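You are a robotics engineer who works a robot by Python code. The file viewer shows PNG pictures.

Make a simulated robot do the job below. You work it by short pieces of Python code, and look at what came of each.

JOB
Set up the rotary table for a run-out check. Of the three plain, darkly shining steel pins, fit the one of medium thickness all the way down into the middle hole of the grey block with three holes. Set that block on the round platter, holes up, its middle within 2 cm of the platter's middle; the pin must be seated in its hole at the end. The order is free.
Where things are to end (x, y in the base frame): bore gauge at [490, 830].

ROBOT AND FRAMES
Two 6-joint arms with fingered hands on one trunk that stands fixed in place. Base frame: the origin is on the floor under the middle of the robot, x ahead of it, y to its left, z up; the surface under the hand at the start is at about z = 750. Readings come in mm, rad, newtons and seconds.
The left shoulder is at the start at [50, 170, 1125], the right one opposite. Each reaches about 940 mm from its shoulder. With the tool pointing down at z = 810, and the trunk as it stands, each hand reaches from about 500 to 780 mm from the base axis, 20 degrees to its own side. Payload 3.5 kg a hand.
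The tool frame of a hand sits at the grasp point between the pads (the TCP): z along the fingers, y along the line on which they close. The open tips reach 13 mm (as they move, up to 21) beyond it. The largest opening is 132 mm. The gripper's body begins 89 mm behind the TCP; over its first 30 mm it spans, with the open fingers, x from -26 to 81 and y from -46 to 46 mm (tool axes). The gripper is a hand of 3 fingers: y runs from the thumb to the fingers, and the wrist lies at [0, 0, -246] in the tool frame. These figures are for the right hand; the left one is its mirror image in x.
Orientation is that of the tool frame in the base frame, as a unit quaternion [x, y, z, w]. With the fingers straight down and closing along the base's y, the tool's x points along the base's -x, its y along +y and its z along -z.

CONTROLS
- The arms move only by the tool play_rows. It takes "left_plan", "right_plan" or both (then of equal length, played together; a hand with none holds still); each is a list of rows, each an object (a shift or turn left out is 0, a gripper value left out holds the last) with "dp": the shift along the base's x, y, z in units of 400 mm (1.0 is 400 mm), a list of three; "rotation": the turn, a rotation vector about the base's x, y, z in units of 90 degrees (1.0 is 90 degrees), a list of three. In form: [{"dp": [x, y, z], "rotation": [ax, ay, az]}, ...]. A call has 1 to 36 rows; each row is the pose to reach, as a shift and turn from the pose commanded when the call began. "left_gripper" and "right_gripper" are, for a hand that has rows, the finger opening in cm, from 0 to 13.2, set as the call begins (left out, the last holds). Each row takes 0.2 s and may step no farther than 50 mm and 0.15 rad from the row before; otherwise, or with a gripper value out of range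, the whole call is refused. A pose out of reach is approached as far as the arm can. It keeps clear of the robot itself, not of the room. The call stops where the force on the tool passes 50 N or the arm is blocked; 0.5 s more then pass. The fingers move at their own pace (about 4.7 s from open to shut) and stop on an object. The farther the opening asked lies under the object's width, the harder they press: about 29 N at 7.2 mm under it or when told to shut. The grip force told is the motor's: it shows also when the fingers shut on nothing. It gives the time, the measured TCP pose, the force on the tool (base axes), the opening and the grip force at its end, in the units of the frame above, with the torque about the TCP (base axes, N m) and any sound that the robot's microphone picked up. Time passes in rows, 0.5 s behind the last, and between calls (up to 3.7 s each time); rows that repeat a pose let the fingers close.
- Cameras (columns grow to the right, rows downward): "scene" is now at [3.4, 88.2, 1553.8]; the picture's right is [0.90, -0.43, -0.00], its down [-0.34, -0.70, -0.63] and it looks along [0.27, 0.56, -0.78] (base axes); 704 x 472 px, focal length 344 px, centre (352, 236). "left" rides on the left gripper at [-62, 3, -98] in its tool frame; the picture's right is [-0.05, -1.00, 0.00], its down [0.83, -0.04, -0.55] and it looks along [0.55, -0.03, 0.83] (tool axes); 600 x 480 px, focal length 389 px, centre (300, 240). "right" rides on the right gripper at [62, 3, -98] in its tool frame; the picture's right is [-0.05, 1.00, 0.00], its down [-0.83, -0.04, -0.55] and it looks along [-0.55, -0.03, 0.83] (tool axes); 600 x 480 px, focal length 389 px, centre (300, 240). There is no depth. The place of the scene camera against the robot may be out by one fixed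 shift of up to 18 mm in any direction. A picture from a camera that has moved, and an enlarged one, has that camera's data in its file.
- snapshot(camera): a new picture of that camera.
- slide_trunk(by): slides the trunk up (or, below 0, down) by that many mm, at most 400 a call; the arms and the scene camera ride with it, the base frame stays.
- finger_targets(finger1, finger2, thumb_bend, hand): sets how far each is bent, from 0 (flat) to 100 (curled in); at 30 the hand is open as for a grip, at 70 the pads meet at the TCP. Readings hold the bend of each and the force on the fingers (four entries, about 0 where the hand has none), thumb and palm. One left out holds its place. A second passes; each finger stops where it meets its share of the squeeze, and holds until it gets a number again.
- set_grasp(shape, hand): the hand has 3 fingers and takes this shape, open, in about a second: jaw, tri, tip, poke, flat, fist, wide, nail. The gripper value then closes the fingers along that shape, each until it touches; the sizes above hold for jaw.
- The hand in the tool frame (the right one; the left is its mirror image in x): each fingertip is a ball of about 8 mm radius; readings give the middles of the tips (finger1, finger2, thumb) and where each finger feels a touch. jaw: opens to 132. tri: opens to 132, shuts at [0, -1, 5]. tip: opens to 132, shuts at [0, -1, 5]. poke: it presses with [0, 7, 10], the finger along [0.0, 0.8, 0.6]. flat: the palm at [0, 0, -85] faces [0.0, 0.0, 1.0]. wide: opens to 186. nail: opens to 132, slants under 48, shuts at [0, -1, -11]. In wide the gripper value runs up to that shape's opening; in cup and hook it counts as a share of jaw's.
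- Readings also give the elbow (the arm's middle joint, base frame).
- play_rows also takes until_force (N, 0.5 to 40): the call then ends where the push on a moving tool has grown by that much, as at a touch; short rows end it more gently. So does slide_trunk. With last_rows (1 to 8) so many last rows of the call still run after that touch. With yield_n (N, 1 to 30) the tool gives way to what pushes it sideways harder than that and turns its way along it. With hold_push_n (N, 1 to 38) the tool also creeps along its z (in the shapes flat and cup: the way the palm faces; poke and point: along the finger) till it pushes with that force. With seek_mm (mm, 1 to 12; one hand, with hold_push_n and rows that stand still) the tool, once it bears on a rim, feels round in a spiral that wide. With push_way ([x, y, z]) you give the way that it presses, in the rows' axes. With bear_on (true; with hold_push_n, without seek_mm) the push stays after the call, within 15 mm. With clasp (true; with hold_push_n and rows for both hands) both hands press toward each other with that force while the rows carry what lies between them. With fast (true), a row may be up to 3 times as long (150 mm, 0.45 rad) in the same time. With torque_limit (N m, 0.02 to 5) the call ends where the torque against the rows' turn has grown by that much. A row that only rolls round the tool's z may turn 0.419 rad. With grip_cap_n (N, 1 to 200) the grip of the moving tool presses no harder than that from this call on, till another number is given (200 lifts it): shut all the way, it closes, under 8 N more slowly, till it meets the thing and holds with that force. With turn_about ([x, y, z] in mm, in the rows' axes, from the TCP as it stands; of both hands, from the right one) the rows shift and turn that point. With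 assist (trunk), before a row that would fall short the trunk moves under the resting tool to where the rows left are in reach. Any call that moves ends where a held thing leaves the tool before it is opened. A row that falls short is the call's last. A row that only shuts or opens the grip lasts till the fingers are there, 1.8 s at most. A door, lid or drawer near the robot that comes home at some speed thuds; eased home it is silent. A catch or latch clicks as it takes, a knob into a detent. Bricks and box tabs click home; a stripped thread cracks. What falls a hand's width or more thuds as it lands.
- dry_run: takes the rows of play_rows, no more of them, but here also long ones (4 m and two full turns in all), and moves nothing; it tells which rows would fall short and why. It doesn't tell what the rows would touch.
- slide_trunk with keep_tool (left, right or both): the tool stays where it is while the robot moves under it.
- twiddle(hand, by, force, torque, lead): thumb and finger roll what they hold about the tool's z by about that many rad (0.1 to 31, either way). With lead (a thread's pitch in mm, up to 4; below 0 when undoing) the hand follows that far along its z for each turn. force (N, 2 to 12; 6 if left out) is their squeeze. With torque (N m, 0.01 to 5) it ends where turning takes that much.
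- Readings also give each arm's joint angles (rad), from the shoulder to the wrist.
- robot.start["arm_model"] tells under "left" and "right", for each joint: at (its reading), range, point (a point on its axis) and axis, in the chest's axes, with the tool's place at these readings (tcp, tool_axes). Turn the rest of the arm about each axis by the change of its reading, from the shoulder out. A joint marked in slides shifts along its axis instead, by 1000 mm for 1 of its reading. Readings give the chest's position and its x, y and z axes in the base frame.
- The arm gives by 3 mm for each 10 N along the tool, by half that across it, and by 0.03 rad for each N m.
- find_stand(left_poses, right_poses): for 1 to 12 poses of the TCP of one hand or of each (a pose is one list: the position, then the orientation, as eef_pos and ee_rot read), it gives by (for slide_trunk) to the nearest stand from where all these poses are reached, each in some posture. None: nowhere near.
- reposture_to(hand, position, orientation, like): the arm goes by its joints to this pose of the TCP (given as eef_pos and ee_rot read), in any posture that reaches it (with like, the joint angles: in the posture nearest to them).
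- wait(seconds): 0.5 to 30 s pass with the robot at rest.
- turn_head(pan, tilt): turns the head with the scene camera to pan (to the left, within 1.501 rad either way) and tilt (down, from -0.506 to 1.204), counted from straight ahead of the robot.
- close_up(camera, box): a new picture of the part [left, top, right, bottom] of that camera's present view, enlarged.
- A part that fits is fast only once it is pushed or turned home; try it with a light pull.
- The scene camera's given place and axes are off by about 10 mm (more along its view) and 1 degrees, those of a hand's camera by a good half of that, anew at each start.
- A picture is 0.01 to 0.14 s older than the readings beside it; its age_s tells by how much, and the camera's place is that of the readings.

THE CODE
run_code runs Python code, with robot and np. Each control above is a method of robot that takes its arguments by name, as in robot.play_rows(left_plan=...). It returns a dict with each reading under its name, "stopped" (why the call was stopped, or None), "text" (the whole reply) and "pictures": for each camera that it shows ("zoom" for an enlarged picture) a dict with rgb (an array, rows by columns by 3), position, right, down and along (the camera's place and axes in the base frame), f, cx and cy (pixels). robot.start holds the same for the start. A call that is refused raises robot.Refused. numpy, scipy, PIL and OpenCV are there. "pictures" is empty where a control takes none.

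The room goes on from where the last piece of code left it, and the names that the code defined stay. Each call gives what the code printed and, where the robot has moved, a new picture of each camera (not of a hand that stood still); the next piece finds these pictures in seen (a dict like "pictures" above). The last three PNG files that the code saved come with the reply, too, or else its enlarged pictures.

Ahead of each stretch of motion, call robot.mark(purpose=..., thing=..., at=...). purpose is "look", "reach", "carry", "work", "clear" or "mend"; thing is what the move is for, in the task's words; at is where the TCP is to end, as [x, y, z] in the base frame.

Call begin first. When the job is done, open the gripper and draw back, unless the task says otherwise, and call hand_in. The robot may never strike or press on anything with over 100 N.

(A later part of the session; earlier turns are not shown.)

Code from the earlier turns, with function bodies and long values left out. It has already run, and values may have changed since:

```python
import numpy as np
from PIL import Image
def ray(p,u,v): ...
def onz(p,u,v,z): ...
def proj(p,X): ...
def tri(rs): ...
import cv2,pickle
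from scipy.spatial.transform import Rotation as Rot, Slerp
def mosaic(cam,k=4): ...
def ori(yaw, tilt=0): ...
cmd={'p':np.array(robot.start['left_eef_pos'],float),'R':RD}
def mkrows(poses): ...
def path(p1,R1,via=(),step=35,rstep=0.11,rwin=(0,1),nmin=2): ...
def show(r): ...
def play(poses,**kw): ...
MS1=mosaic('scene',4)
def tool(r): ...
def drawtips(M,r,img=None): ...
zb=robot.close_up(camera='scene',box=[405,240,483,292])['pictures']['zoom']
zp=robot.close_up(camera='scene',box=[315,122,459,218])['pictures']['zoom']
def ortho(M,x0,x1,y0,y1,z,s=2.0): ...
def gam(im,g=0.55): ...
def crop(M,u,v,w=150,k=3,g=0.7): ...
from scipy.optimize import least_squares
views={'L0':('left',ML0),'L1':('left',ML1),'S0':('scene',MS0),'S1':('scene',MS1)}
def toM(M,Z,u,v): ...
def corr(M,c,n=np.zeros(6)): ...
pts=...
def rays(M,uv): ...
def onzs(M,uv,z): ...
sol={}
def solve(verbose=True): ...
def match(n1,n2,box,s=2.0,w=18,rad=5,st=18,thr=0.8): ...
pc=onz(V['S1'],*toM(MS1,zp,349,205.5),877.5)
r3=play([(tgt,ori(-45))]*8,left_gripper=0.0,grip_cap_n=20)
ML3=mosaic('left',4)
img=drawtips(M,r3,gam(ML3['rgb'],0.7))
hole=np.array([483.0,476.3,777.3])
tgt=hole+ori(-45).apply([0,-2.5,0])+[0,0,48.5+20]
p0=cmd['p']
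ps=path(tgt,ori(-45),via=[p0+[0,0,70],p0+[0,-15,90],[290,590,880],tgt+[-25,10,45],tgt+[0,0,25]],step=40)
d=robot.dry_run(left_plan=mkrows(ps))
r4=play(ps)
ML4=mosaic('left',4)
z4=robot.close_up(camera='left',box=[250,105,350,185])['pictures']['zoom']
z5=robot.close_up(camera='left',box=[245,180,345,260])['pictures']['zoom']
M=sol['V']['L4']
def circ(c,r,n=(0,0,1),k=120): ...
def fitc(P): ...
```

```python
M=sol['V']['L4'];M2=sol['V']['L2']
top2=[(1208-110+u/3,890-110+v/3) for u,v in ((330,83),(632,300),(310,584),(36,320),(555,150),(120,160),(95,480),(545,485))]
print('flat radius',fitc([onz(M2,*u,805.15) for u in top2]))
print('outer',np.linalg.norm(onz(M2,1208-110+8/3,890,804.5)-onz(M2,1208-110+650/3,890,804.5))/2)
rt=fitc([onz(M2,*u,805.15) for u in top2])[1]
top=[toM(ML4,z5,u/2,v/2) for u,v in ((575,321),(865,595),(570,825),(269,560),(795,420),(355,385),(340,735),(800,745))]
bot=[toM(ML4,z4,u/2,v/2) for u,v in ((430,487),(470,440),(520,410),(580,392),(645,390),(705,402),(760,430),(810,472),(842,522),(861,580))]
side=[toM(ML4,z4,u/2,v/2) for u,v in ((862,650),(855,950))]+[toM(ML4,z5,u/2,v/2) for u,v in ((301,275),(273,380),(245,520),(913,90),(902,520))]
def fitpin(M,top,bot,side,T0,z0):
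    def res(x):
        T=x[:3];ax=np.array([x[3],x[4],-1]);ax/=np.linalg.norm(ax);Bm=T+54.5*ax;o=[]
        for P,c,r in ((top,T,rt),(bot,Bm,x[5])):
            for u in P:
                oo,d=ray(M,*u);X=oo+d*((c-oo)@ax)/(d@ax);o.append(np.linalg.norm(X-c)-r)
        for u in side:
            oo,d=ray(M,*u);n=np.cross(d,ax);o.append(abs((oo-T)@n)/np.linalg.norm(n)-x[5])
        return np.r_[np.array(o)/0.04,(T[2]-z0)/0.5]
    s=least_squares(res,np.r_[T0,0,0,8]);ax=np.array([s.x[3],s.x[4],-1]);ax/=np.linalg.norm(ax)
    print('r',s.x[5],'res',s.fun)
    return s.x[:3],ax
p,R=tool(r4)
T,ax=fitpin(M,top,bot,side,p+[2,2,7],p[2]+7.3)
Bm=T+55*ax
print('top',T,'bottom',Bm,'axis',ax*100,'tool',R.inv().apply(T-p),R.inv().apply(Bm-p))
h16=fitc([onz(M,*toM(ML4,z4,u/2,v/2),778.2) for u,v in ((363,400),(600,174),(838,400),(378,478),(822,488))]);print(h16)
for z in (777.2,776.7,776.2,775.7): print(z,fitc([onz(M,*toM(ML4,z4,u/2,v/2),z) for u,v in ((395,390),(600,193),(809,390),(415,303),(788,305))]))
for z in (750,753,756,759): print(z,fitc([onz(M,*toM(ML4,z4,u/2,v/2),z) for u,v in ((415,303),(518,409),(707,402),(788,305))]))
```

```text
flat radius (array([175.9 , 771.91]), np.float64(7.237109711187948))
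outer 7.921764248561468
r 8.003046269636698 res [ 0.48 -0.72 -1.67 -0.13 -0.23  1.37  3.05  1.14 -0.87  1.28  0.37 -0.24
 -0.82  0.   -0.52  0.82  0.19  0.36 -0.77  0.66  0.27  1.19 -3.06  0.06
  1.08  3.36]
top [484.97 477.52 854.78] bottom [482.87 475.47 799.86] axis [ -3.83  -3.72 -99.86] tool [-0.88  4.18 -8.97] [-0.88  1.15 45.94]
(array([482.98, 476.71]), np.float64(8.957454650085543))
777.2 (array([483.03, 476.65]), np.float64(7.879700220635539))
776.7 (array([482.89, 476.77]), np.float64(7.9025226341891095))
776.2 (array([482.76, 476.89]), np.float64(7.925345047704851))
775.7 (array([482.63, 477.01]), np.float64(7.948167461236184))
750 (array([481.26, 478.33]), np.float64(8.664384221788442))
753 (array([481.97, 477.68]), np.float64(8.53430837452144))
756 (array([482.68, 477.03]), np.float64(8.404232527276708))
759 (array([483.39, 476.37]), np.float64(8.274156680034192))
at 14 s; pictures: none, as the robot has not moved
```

```python
hole=np.array([482.9,476.8,778.2])
Tt=np.array([0.0,4.15,-7.5]);Bt=np.array([-0.3,1.1,47.4])
def align(r,Tt,Bt,zb):
    p,R=tool(r);a=R.apply(Bt-Tt);a/=np.linalg.norm(a)
    dR=Rot.from_rotvec(np.cross(a,[0,0,-1]));R2=dR*R
    p2=np.array([hole[0],hole[1],zb])-R2.apply(Bt)
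    return cmd['p']+(p2-p),dR*cmd['R']
tgt,Rg=align(r4,Tt,Bt,781.0);print(tgt,tgt-cmd['p'])
robot.mark(purpose='carry',thing='steel pin of medium thickness',at=list(map(float,tgt)))
r5=play(path(tgt,Rg,step=7))
def look(r):
    global z4,z5
    z4=robot.close_up(camera='left',box=[250,105,350,185])['pictures']['zoom']
    z5=robot.close_up(camera='left',box=[245,180,345,260])['pictures']['zoom']
    Image.fromarray(cv2.resize(gam(z4['rgb'],0.8),None,fx=2,fy=2,interpolation=cv2.INTER_CUBIC)).save('a.png')
    Image.fromarray(cv2.resize(z5['rgb'],None,fx=2,fy=2,interpolation=cv2.INTER_CUBIC)).save('b.png')
look(r5)
```

```text
[480.07 473.53 828.27] [ -1.17  -1.   -17.53]
t 15.6 stopped None
  eef_pos [481.0, 474.1, 829.5]
  ee_rot [0.384, 0.923, 0.026, 0.008]
  contact_force [0.2, -0.4, -1.3]
  ft_torque [0.01, -0.02, -0.04]
  width 6.2
  grip_force 19.9
  bend [69.0, 69.0, 68.0]
  finger forces [10.0, 9.6, 0.1, 0.0, 18.1, 0.0]
  fingertips [[-11.4, 9.3, 5.1], [12.3, 11.1, 5.3], [-0.3, -9.4, 2.5]]
  joint angles [0.607, 1.477, 0.0, 0.094, -0.016, -1.422, 0.18]
  chest [0.2, 1.4, 1123.4]
at 16 s; pictures: scene, left, a.png, b.png
```

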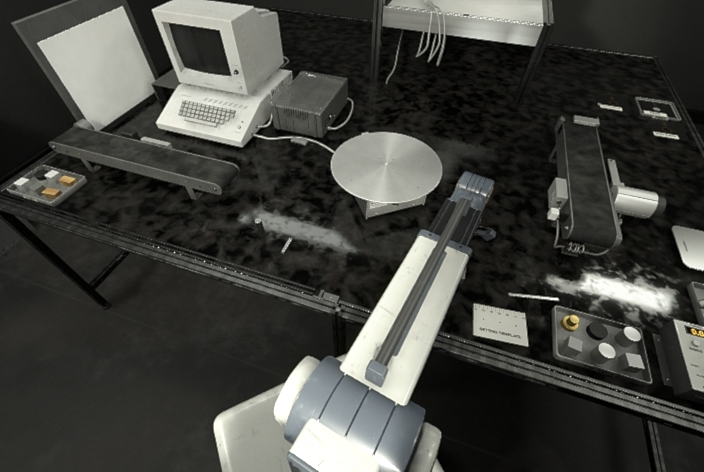

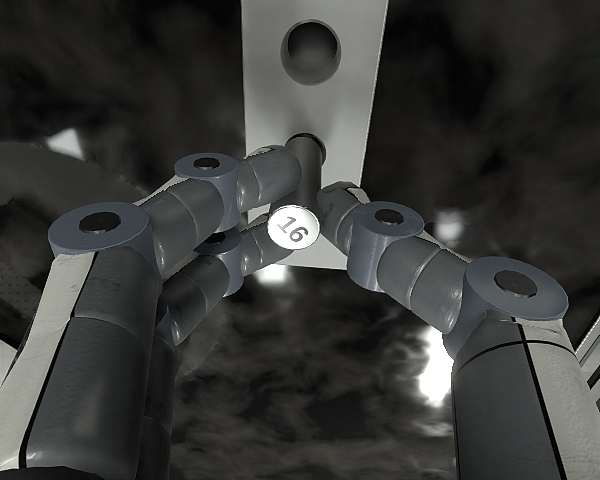

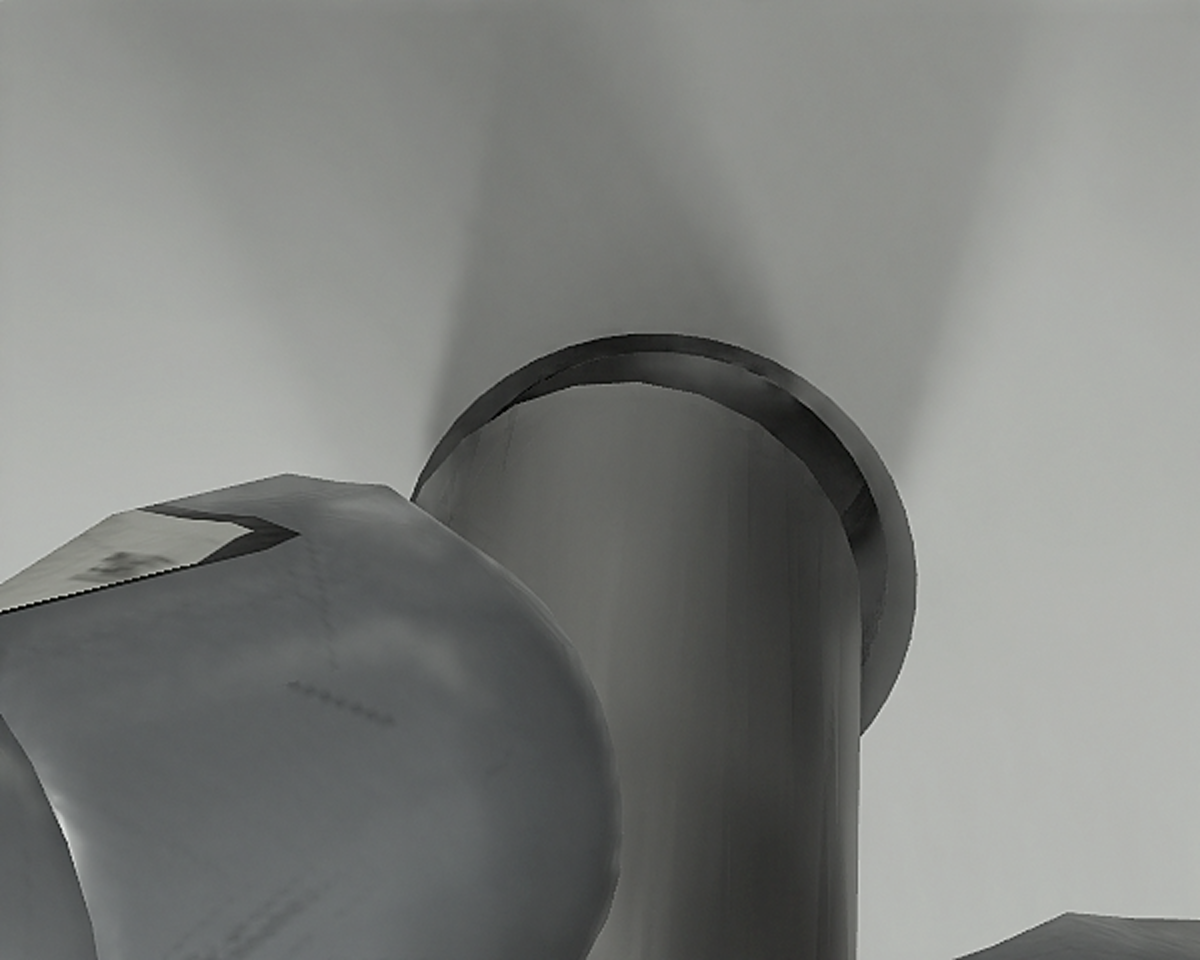

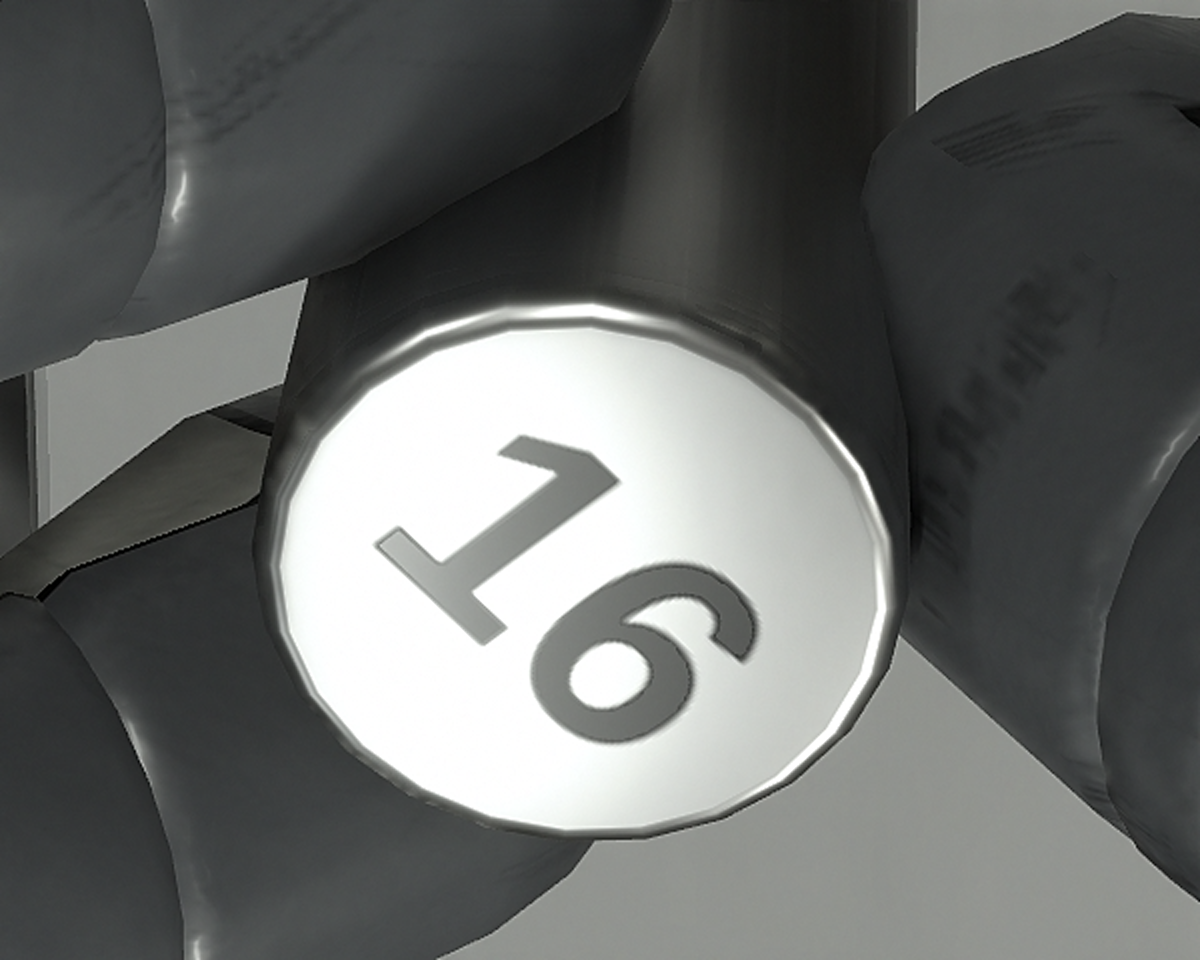

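```python
ML5=mosaic('left',4)
M=corr(ML5,sol['c']['left'])
top=[toM(ML4,z5,(u+11)/2,(v+5.5)/2) for u,v in ((575,321),(865,595),(570,825),(269,560),(795,420),(355,385),(340,735),(800,745))]
bot=[toM(ML4,z4,u/2,v/2) for u,v in ((427,478),(467,432),(517,403),(577,385),(640,381),(700,394),(756,422),(805,463),(840,515),(858,572))]
side=[toM(ML4,z4,u/2,v/2) for u,v in ((861,650),(857,950))]+[toM(ML4,z5,u/2,v/2) for u,v in ((308,278),(283,382),(255,525),(916,90))]
p,R=tool(r5)
T,ax=fitpin(M,top,bot,side,p+[2,2,7],p[2]+7.3);Bm=T+55*ax
print('top',T,'bottom',Bm,'axis',ax*100,'tool',R.inv().apply(T-p),R.inv().apply(Bm-p))
for z in (777.2,778.2):
    print(z,fitc([onz(M,*toM(ML4,z4,u/2,v/2),z) for u,v in ((411,497),(650,333),(916,580),(862,735),(500,382),(830,408))]))
```

```text
1556.9 1200.0 960.0 1556.9 1200.0 960.0
r 7.979963955304409 res [ 0.69 -1.1  -1.4  -1.04 -0.78  1.46  2.06  1.51 -0.16  1.65  0.06 -0.63
  0.23 -0.33 -0.9   0.05  0.45  0.22  0.49  0.47  0.08  0.61 -2.42  0.13
  1.07]
top [483.85 477.21 837.33] bottom [484.08 477.44 782.34] axis [   0.41    0.42 -100.  ] tool [ 0.24  4.63 -7.59] [-0.05  1.97 47.34]
777.2 (array([482.43, 477.88]), np.float64(9.05943974448789))
778.2 (array([482.7 , 477.58]), np.float64(9.00077443657158))
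at 16 s; pictures: 167_zoom.png, 168_zoom.png, 169_zoom.png
```

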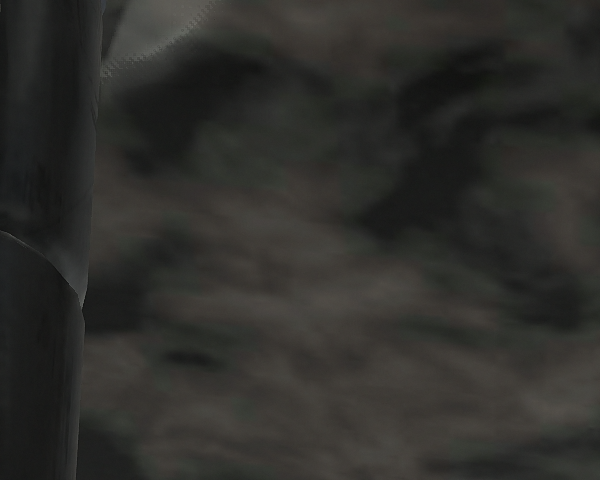

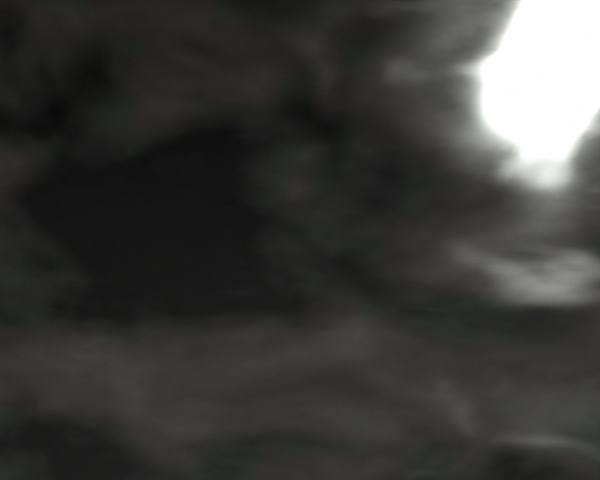

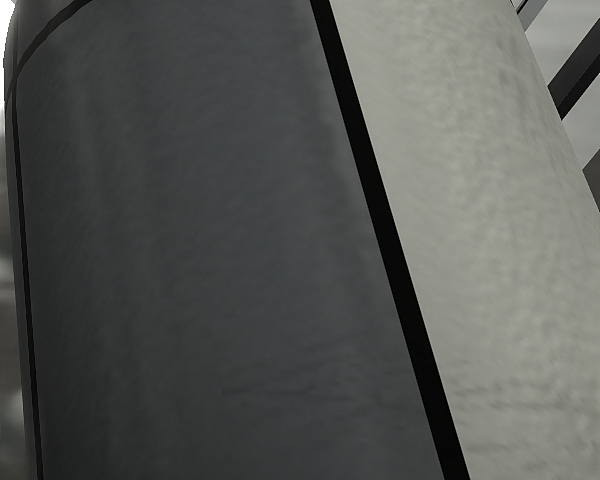

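```python
b0=cmd['p']+[-1.3,0.1,0];Rg=cmd['R']
ps=[(b0+[0,0,-d],Rg) for d in [0.7,1.6,2.8,4,5.2,6.5,8,10,12.5,15,17.5,20,22.5,24.5,26,27.5,29,30.5,32,33.5,35]]
robot.mark(purpose='work',thing='steel pin into the middle hole of the grey block',at=list(map(float,b0+[0,0,-26])))
r6=play(ps,until_force=8)
print(r6['text'][:600])
look(r6)
```

```text
t 19.8 stopped stopped in row 18 (left hand): the force on the tool changed by as much as was asked; the commanded pose now lies on the row's line, as far along as the tool got
  eef_pos [478.9, 474.0, 805.7]
  ee_rot [0.381, 0.924, 0.026, 0.008]
  contact_force [1.0, 1.3, 1.5]
  ft_torque [0.01, -0.01, -0.01]
  width 6.8
  grip_force 20.1
  bend [69.0, 69.0, 68.0]
  finger forces [12.9, 11.3, 0.1, 0.0, 17.7, 0.0]
  fingertips [[-11.0, 9.8, 3.2], [12.3, 11.1, 5.3], [-0.3, -9.4, 2.5]]
  joint angles [0.609, 1.429, 0.0, 0.096, -0.016, -1.375, 0.18]
  chest [0.1, 1.3, 1123.4]
time_s: 19.8
left_eef_pos: [478.9, 474.0, 805.7]
left_ee_rot: [0.381, 0.924, 0.026, 0.008]
left_contact_force: [1.0, 1.3, 1.5]
left_ft_torque: [0.01, -0.01, -0.01]
left_width: 6.8
left_grip_force: 20.1
left_shape: jaw
left_bend: [69.0, 69.0, 68.0]
left_finger forces: [12.9, 11.3, 0.1, 0.0, 17.7, 0.0]
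left_fingertips: [[-11.0, 9.8, 3.2], [12.3, 11.1, 5.3], [-0.3, -9.4, 2.5]]
left_touch: [[-7.4, 7.6, 4.4], [6.3, 6.6, 4.4], [0.4, -3.6, 4.0]]
left_joint angles: [0.609, 1.429, 0.0, 0.096, -0.016, -1.375, 0.18]
left_elbow: [385.0, 406.9, 1063.8]
right_eef_pos: [669.9, 16.6, 1059.3]
right_ee_rot: [0.
at 20 s; pictures: scene, left, a.png, b.png
```

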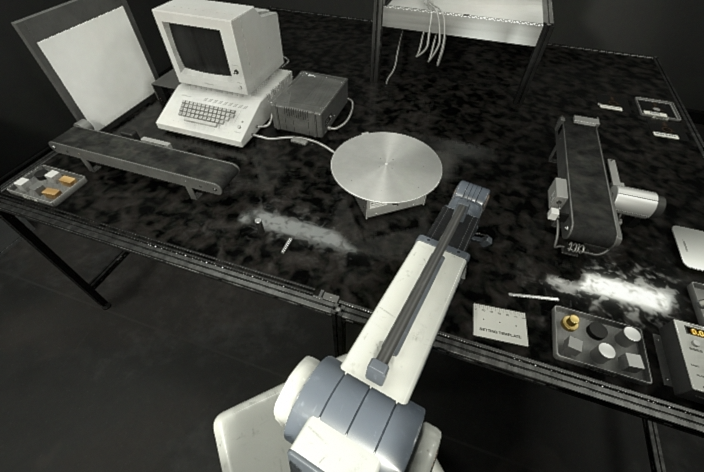

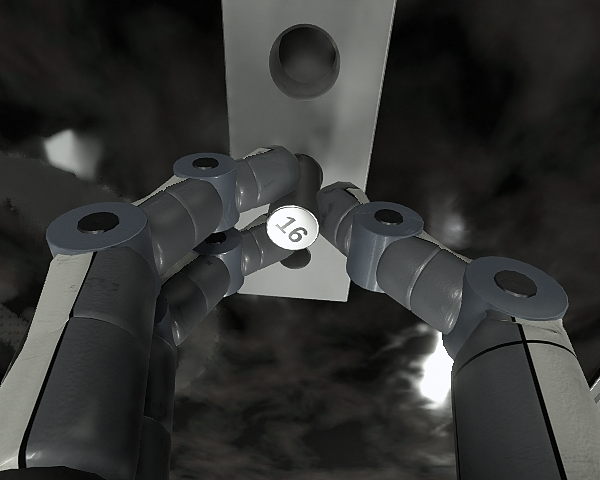

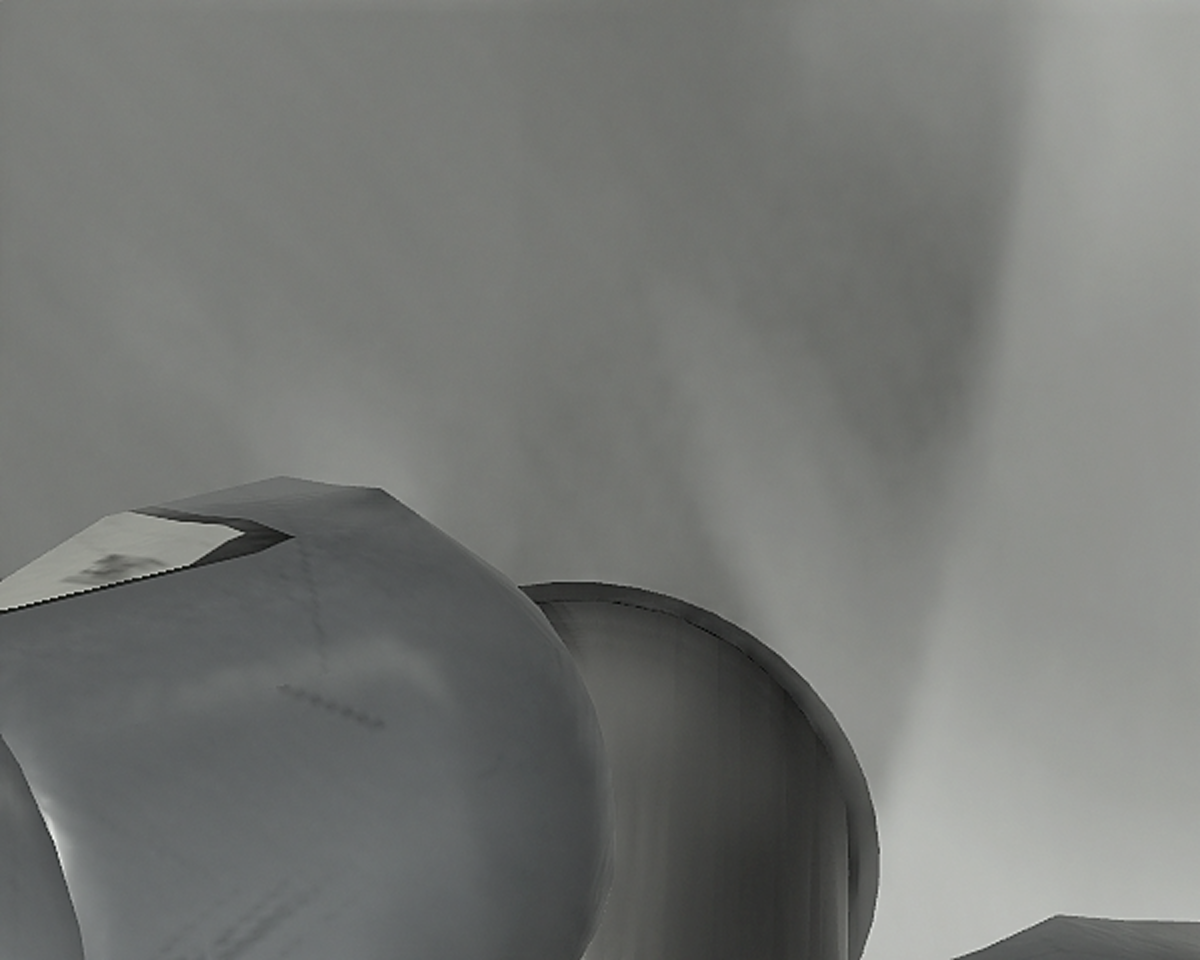

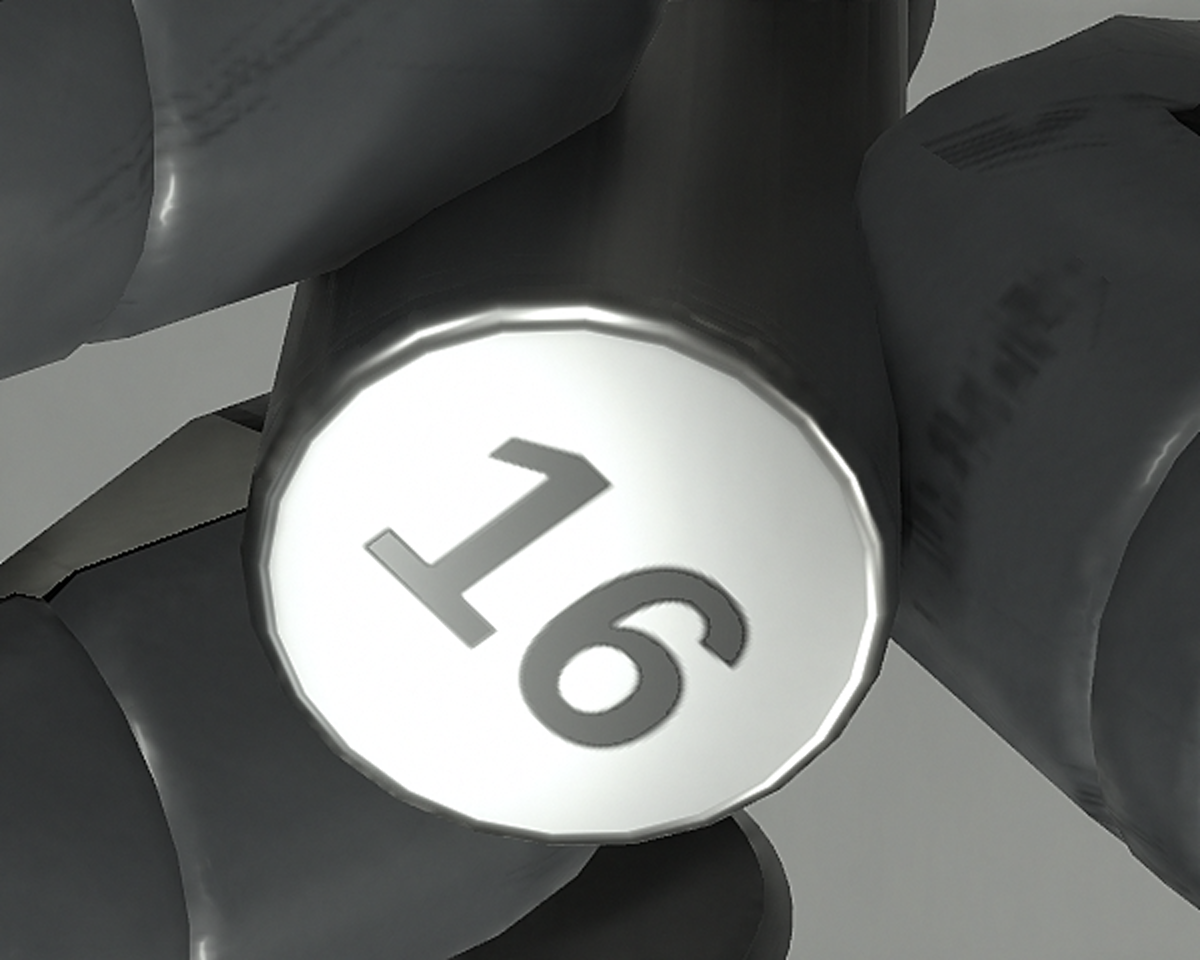

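```python
z6=robot.close_up(camera='left',box=[255,22,355,102])['pictures']['zoom']
Image.fromarray(cv2.resize(gam(z6['rgb'],0.7),None,fx=2,fy=2,interpolation=cv2.INTER_CUBIC)).save('a.png')
print([l for l in r6['text'].split('\n') if 'sound' in l or 'hear' in l], [k for k in r6 if k not in r5])
```

```text
[] ['stopped in row 18 (left hand)']
at 20 s; pictures: a.png
```

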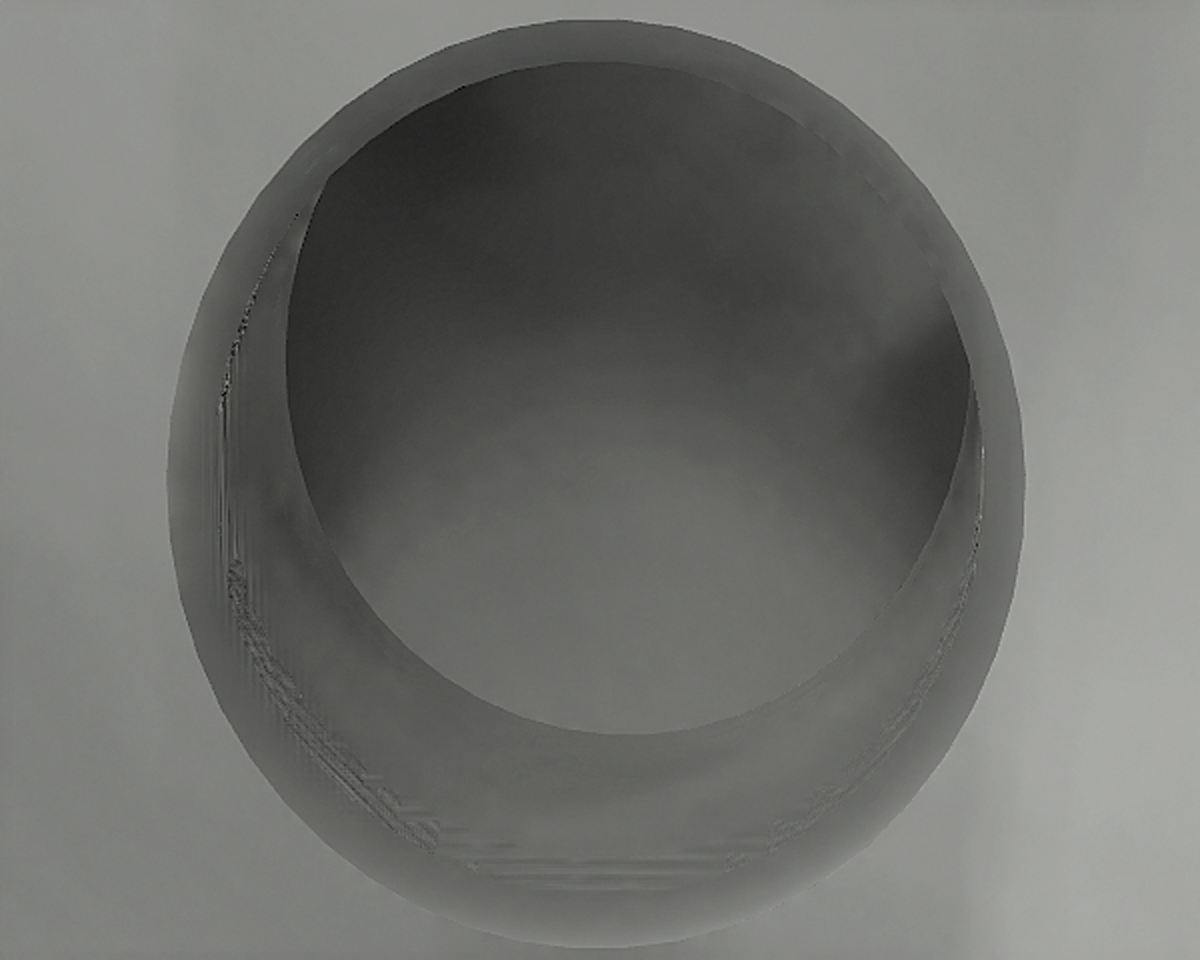

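```python
M=corr(z6,sol['c']['left'])
f=lambda P,z: fitc([onz(M,u/2,v/2,z) for u,v in P])
print('outer',f(((167,470),(600,19),(1025,490),(600,948)),778.2))
for z in (777.2,776.5):print('inner',z,f(((328,178),(600,61),(970,365),(220,420),(983,470)),z))
for z in (754,756,758,760): print(z,f(((328,178),(286,360),(320,530),(630,735),(900,590),(970,370)),z))
p,R=tool(r6);print(p+R.apply([0,2,47.3]))
```

```text
outer (array([508.64, 450.2 ]), np.float64(11.001645525692853))
inner 777.2 (array([508.7 , 450.07]), np.float64(9.900990274218632))
inner 776.5 (array([508.63, 450.17]), np.float64(9.95421084033547))
754 (array([508.25, 450.78]), np.float64(10.279620818106217))
756 (array([508.42, 450.51]), np.float64(10.145619655236072))
758 (array([508.6 , 450.24]), np.float64(10.01161849236195))
760 (array([508.78, 449.97]), np.float64(9.87761732948222))
[481.94 477.4  758.58]
at 20 s; pictures: none, as the robot has not moved
```

```python
cmd['p']=np.array(r6['left_eef_pos'],float)
robot.mark(purpose='work',thing='steel pin into the middle hole of the grey block',at=list(map(float,cmd['p'])))
r7=play([(cmd['p'],cmd['R'])]*5,hold_push_n=16,push_way=[0,0,-1])
print(r7['text'])
look(r7)
```

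```text
t 20.9 stopped None
  eef_pos [479.0, 473.1, 803.5]
  ee_rot [0.383, 0.923, 0.029, 0.009]
  contact_force [1.6, 1.2, 15.1]
  ft_torque [0.0, -0.04, 0.01]
  width 7.1
  grip_force 20.4
  bend [69.0, 70.0, 68.0]
  finger forces [15.7, 13.3, 0.0, 0.0, 19.7, 0.0]
  fingertips [[-11.0, 9.8, 3.2], [12.7, 8.9, 3.6], [-0.3, -9.4, 2.5]]
  joint angles [0.611, 1.426, 0.0, 0.096, -0.016, -1.368, 0.18]
  chest [-0.7, 0.1, 1124.2]
time_s: 20.9
left_eef_pos: [479.0, 473.1, 803.5]
left_ee_rot: [0.383, 0.923, 0.029, 0.009]
left_contact_force: [1.6, 1.2, 15.1]
left_mean force: [1.14, -0.06, 10.74]
left_ft_torque: [0.0, -0.04, 0.01]
left_width: 7.1
left_grip_force: 20.4
left_shape: jaw
left_bend: [69.0, 70.0, 68.0]
left_finger forces: [15.7, 13.3, 0.0, 0.0, 19.7, 0.0]
left_fingertips: [[-11.0, 9.8, 3.2], [12.7, 8.9, 3.6], [-0.3, -9.4, 2.5]]
left_touch: [[-7.5, 8.0, 4.1], [7.4, 7.6, 4.1], [-0.3, -3.6, 3.5]]
left_joint angles: [0.611, 1.426, 0.0, 0.096, -0.016, -1.368, 0.18]
left_elbow: [385.7, 407.2, 1065.8]
right_eef_pos: [669.4, 15.4, 1059.9]
right_ee_rot: [0.0, 1.0, 0.001, 0.0]
right_contact_force: [0.2, 0.0, 0.7]
right_mean force: [-0.05, 0.05, -0.02]
right_ft_torque: [-0.01, 0.03, 0.02]
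right_width: 132.3
right_grip_force: 0.1
right_shape: jaw
right_bend: [30.0, 30.0, 30.0]
right_finger forces: [0.0, 0.1, 0.1, 0.1, 0.1, 0.1]
right_fingertips: [[11.6, 74.0, 4.9], [-12.4, 74.0, 5.3], [0.7, -74.4, 3.6]]
right_joint angles: [-0.291, 1.845, 0.0, 0.251, 0.0, -1.847, -1.281]
right_elbow: [580.3, -11.8, 1282.0]
left joints allow a turn about the tool's z of: [3.142, -2.793]
trunk travel left (down, up): [-610.0, 100.0]
chest position: [-0.7, 0.1, 1124.2]
chest axes: [[1.0, 0.0, -0.0003], [0.0, 1.0, 0.0001], [0.0003, -0.0001, 1.0]]
head pan, tilt: [1.121, 0.892]
at 21 s; pictures: scene, a.png, b.png
```

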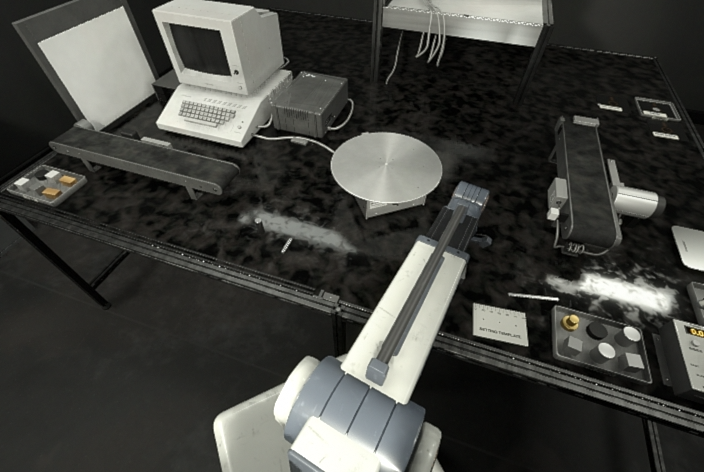

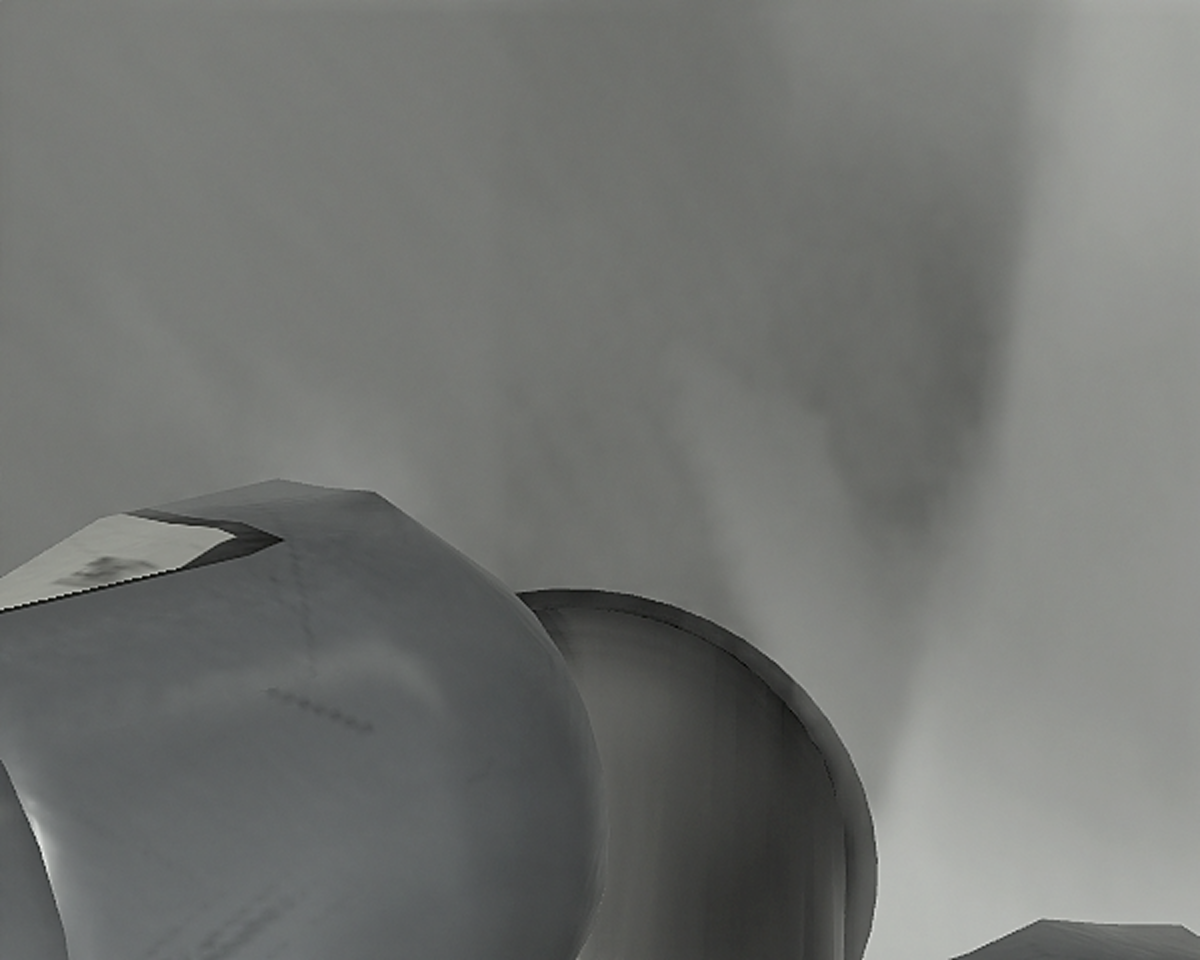

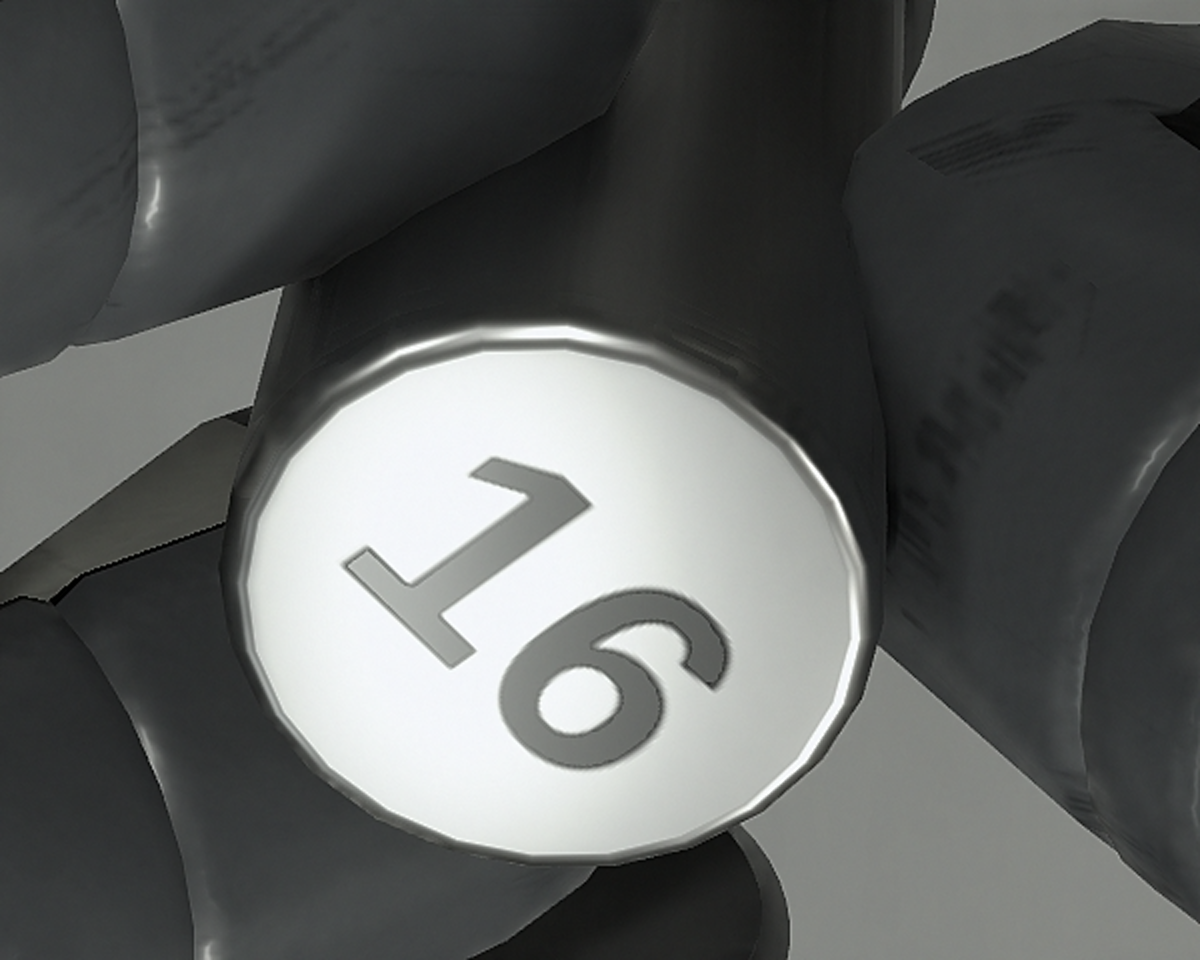

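```python
cmd['p']=np.array(r7['left_eef_pos'],float)
pc=onz(sol['V']['S1'],*toM(MS1,zp,349,205.5),878.0);print(pc)
L7=robot.snapshot(camera='left');print(L7.get('left_eef_pos'),L7.get('left_contact_force'))
M=corr(z4,sol['c']['left'])
for t in (26,28,30,33):
    ps=[(np.array([482,477,771.]),ori(-45,t)),(np.array([482,490,930.]),ori(-20,t)),(np.array([482,650,940.]),ori(30,t)),(np.array([pc[0],pc[1],930]),ori(56,t)),(np.array([pc[0],pc[1],893]),ori(56,t))]
    print(t,robot.dry_run(left_plan=mkrows(ps))['text'])
for t,y in ((30,45),(30,35),(33,40),(33,30)):
    ps=[(np.array([482,477,771.]),ori(-45,t)),(np.array([482,490,930.]),ori(-20,t)),(np.array([482,650,940.]),ori(20,t)),(np.array([pc[0],pc[1],930]),ori(y,t)),(np.array([pc[0],pc[1],893]),ori(y,t))]
    print(t,y,robot.dry_run(left_plan=mkrows(ps))['text'])
```

```text
[489.73 830.93 878.  ]
None None
26 every row is in reach
left fingertips at the last pose, as now bent (base frame): [[488.0, 848.0, 888.0], [477.0, 830.0, 878.0], [498.0, 828.0, 884.0]]
28 every row is in reach
left fingertips at the last pose, as now bent (base frame): [[488.0, 848.0, 888.0], [477.0, 830.0, 877.0], [498.0, 828.0, 884.0]]
30 every row is in reach
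left fingertips at the last pose, as now bent (base frame): [[488.0, 848.0, 889.0], [477.0, 830.0, 877.0], [498.0, 828.0, 884.0]]
33 every row is in reach
left fingertips at the last pose, as now bent (base frame): [[488.0, 848.0, 890.0], [477.0, 831.0, 876.0], [498.0, 828.0, 884.0]]
30 45 every row is in reach
left fingertips at the last pose, as now bent (base frame): [[491.0, 848.0, 889.0], [477.0, 833.0, 877.0], [497.0, 826.0, 884.0]]
30 35 every row is in reach
left fingertips at the last pose, as now bent (base frame): [[494.0, 848.0, 889.0], [477.0, 835.0, 877.0], [496.0, 825.0, 884.0]]
33 40 every row is in reach
left fingertips at the last pose, as now bent (base frame): [[492.0, 848.0, 890.0], [477.0, 834.0, 876.0], [497.0, 826.0, 884.0]]
33 30 every row is in reach
left fingertips at the last pose, as now bent (base frame): [[495.0, 847.0, 890.0], [478.0, 836.0, 876.0], [496.0, 825.0, 884.0]]
at 21 s; pictures: scene
```

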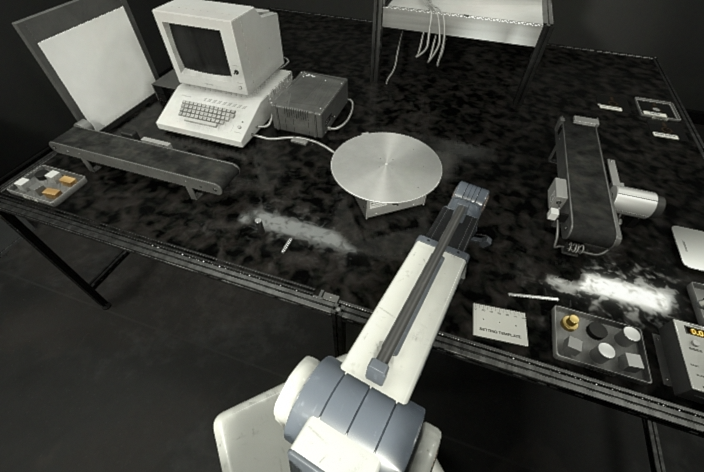

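```python
Rb=ori(-45,30)
blk=np.array([481.9,477.0,766.0])
g=blk-Rb.apply([0,-0.4,4.7]);print(g)
tgt=np.array([g[0],g[1],803.0])
ps=[(cmd['p'],cmd['R'])]*3+path(tgt,Rb,rstep=0.1)
robot.mark(purpose='reach',thing='grey block with three holes',at=list(map(float,g)))
r8=play(ps,left_gripper=7.4)
ML8=mosaic('left',3)
Image.fromarray(gam(ML8['rgb'],0.8)[0:1300,400:1500]).save('a.png')
```

```text
[480.52 478.94 770.07]
t 25.5 stopped None
  eef_pos [478.0, 479.8, 796.8]
  ee_rot [0.371, 0.892, -0.097, 0.238]
  contact_force [0.0, 0.2, 0.5]
  ft_torque [-0.03, 0.01, 0.0]
  width 72.8
  grip_force 0.1
  bend [48.0, 48.0, 48.0]
  finger forces [0.1, 0.0, 0.0, 0.1, 0.1, 0.1]
  fingertips [[-11.6, 45.1, 4.4], [12.3, 45.4, 5.3], [0.3, -46.2, 3.8]]
  joint angles [0.859, 1.358, 0.0, 0.115, 0.527, -1.419, -0.173]
  chest [1.3, 0.3, 1124.4]
1167.7 900.0 720.0 1167.7 900.0 720.0
at 26 s; pictures: scene, left, a.png
```

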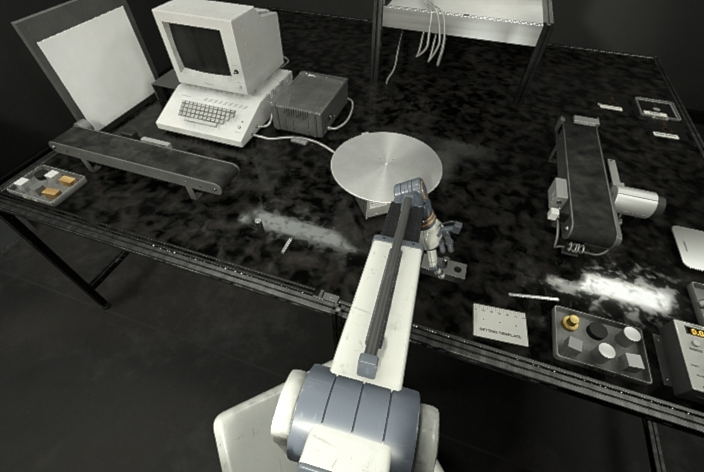

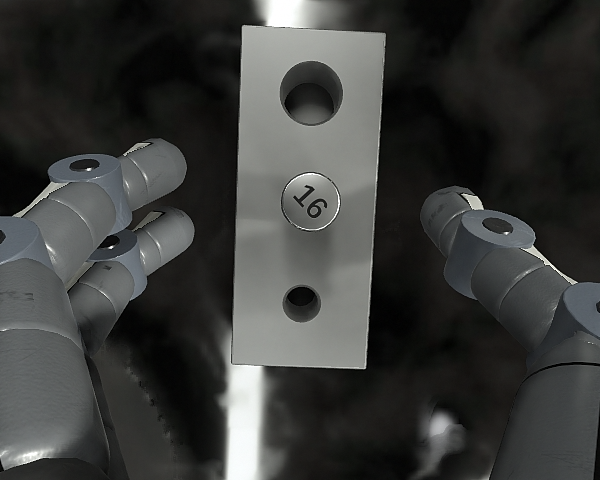

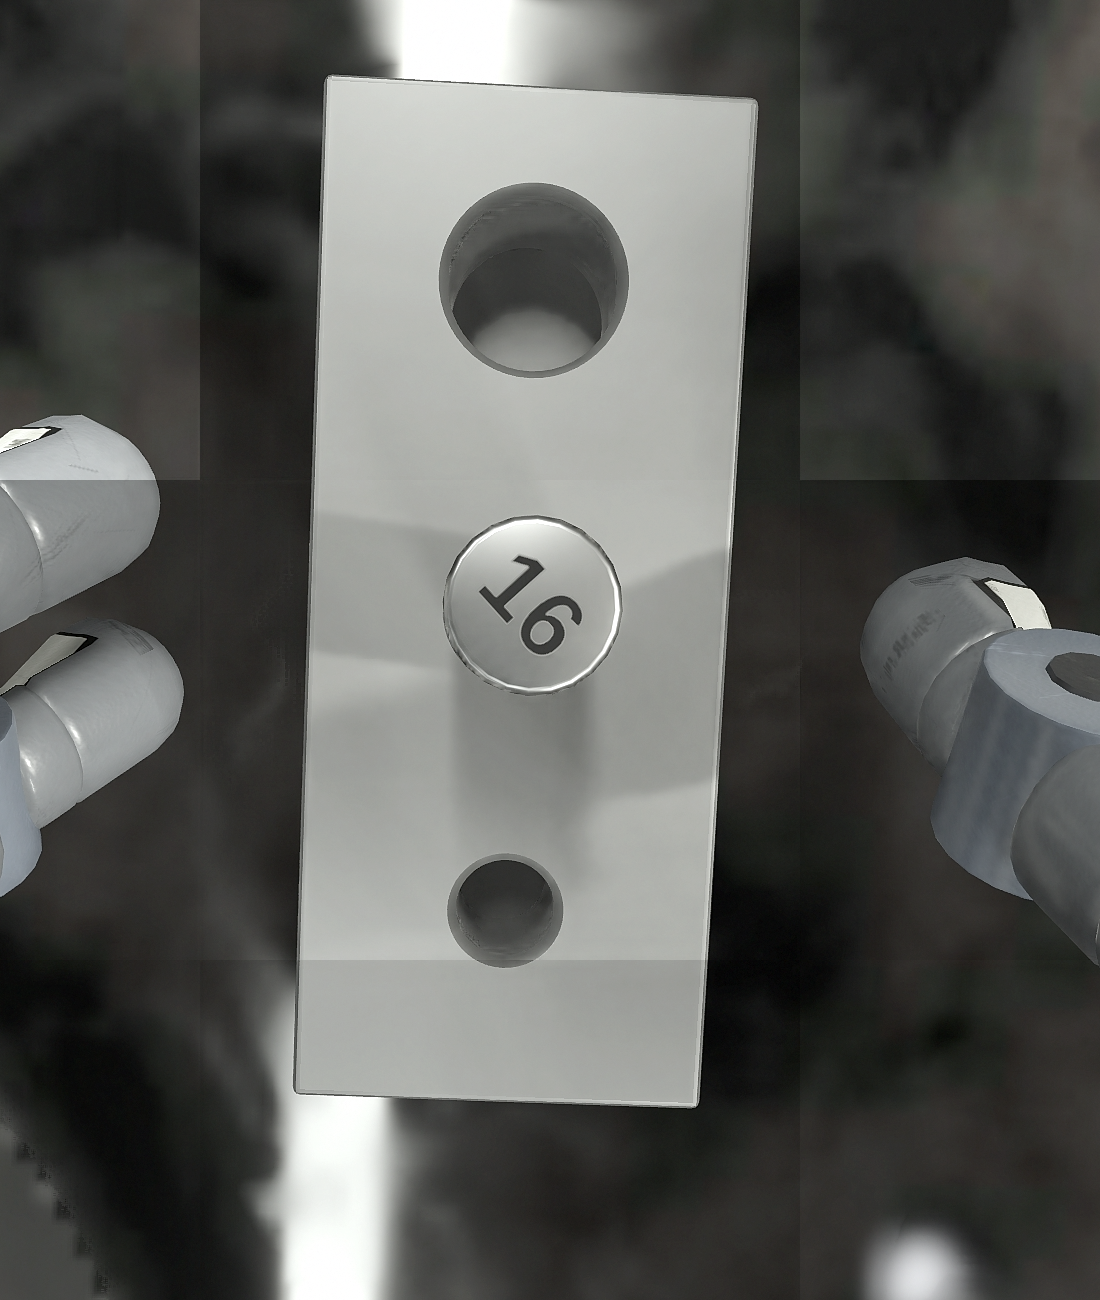

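```python
M=corr(ML8,sol['c']['left'])
cs=[onz(M,400+u,v,778.0) for u,v in ((294,1094),(326,74),(759,98),(698,1108))]
print(np.array(cs),np.mean(cs,0),[np.linalg.norm(cs[i]-cs[i-1]).round(1) for i in range(4)])
print(np.degrees(np.arctan2(*(cs[1]-cs[0])[1::-1])),np.degrees(np.arctan2(*(cs[2]-cs[3])[1::-1])))
for z in (811,813,815): print(z,fitc([onz(M,400+u,v,z) for u,v in ((443,605),(623,605),(533,515),(533,695))]))
p,R=tool(r8);print(R.as_matrix()*100,np.degrees((R*Rb.inv()).as_rotvec()))
```

```text
[[458.52 535.33 778.  ]
 [543.55 450.45 778.  ]
 [508.32 415.17 778.  ]
 [423.43 500.16 778.  ]] [483.45 475.28 778.  ] [np.float64(49.7), np.float64(120.2), np.float64(49.9), np.float64(120.1)]
-44.952391511141535 -45.03467833157308
811 (array([483.38, 475.28]), np.float64(8.148605575148139))
813 (array([483.41, 475.37]), np.float64(7.995328226879363))
815 (array([483.45, 475.47]), np.float64(7.842050878579606))
[[-61.12  70.85  35.28]
 [ 61.61  70.57 -34.99]
 [-49.69   0.36 -86.78]] [ 0.29  0.   -0.11]
at 26 s; pictures: none, as the robot has not moved
```

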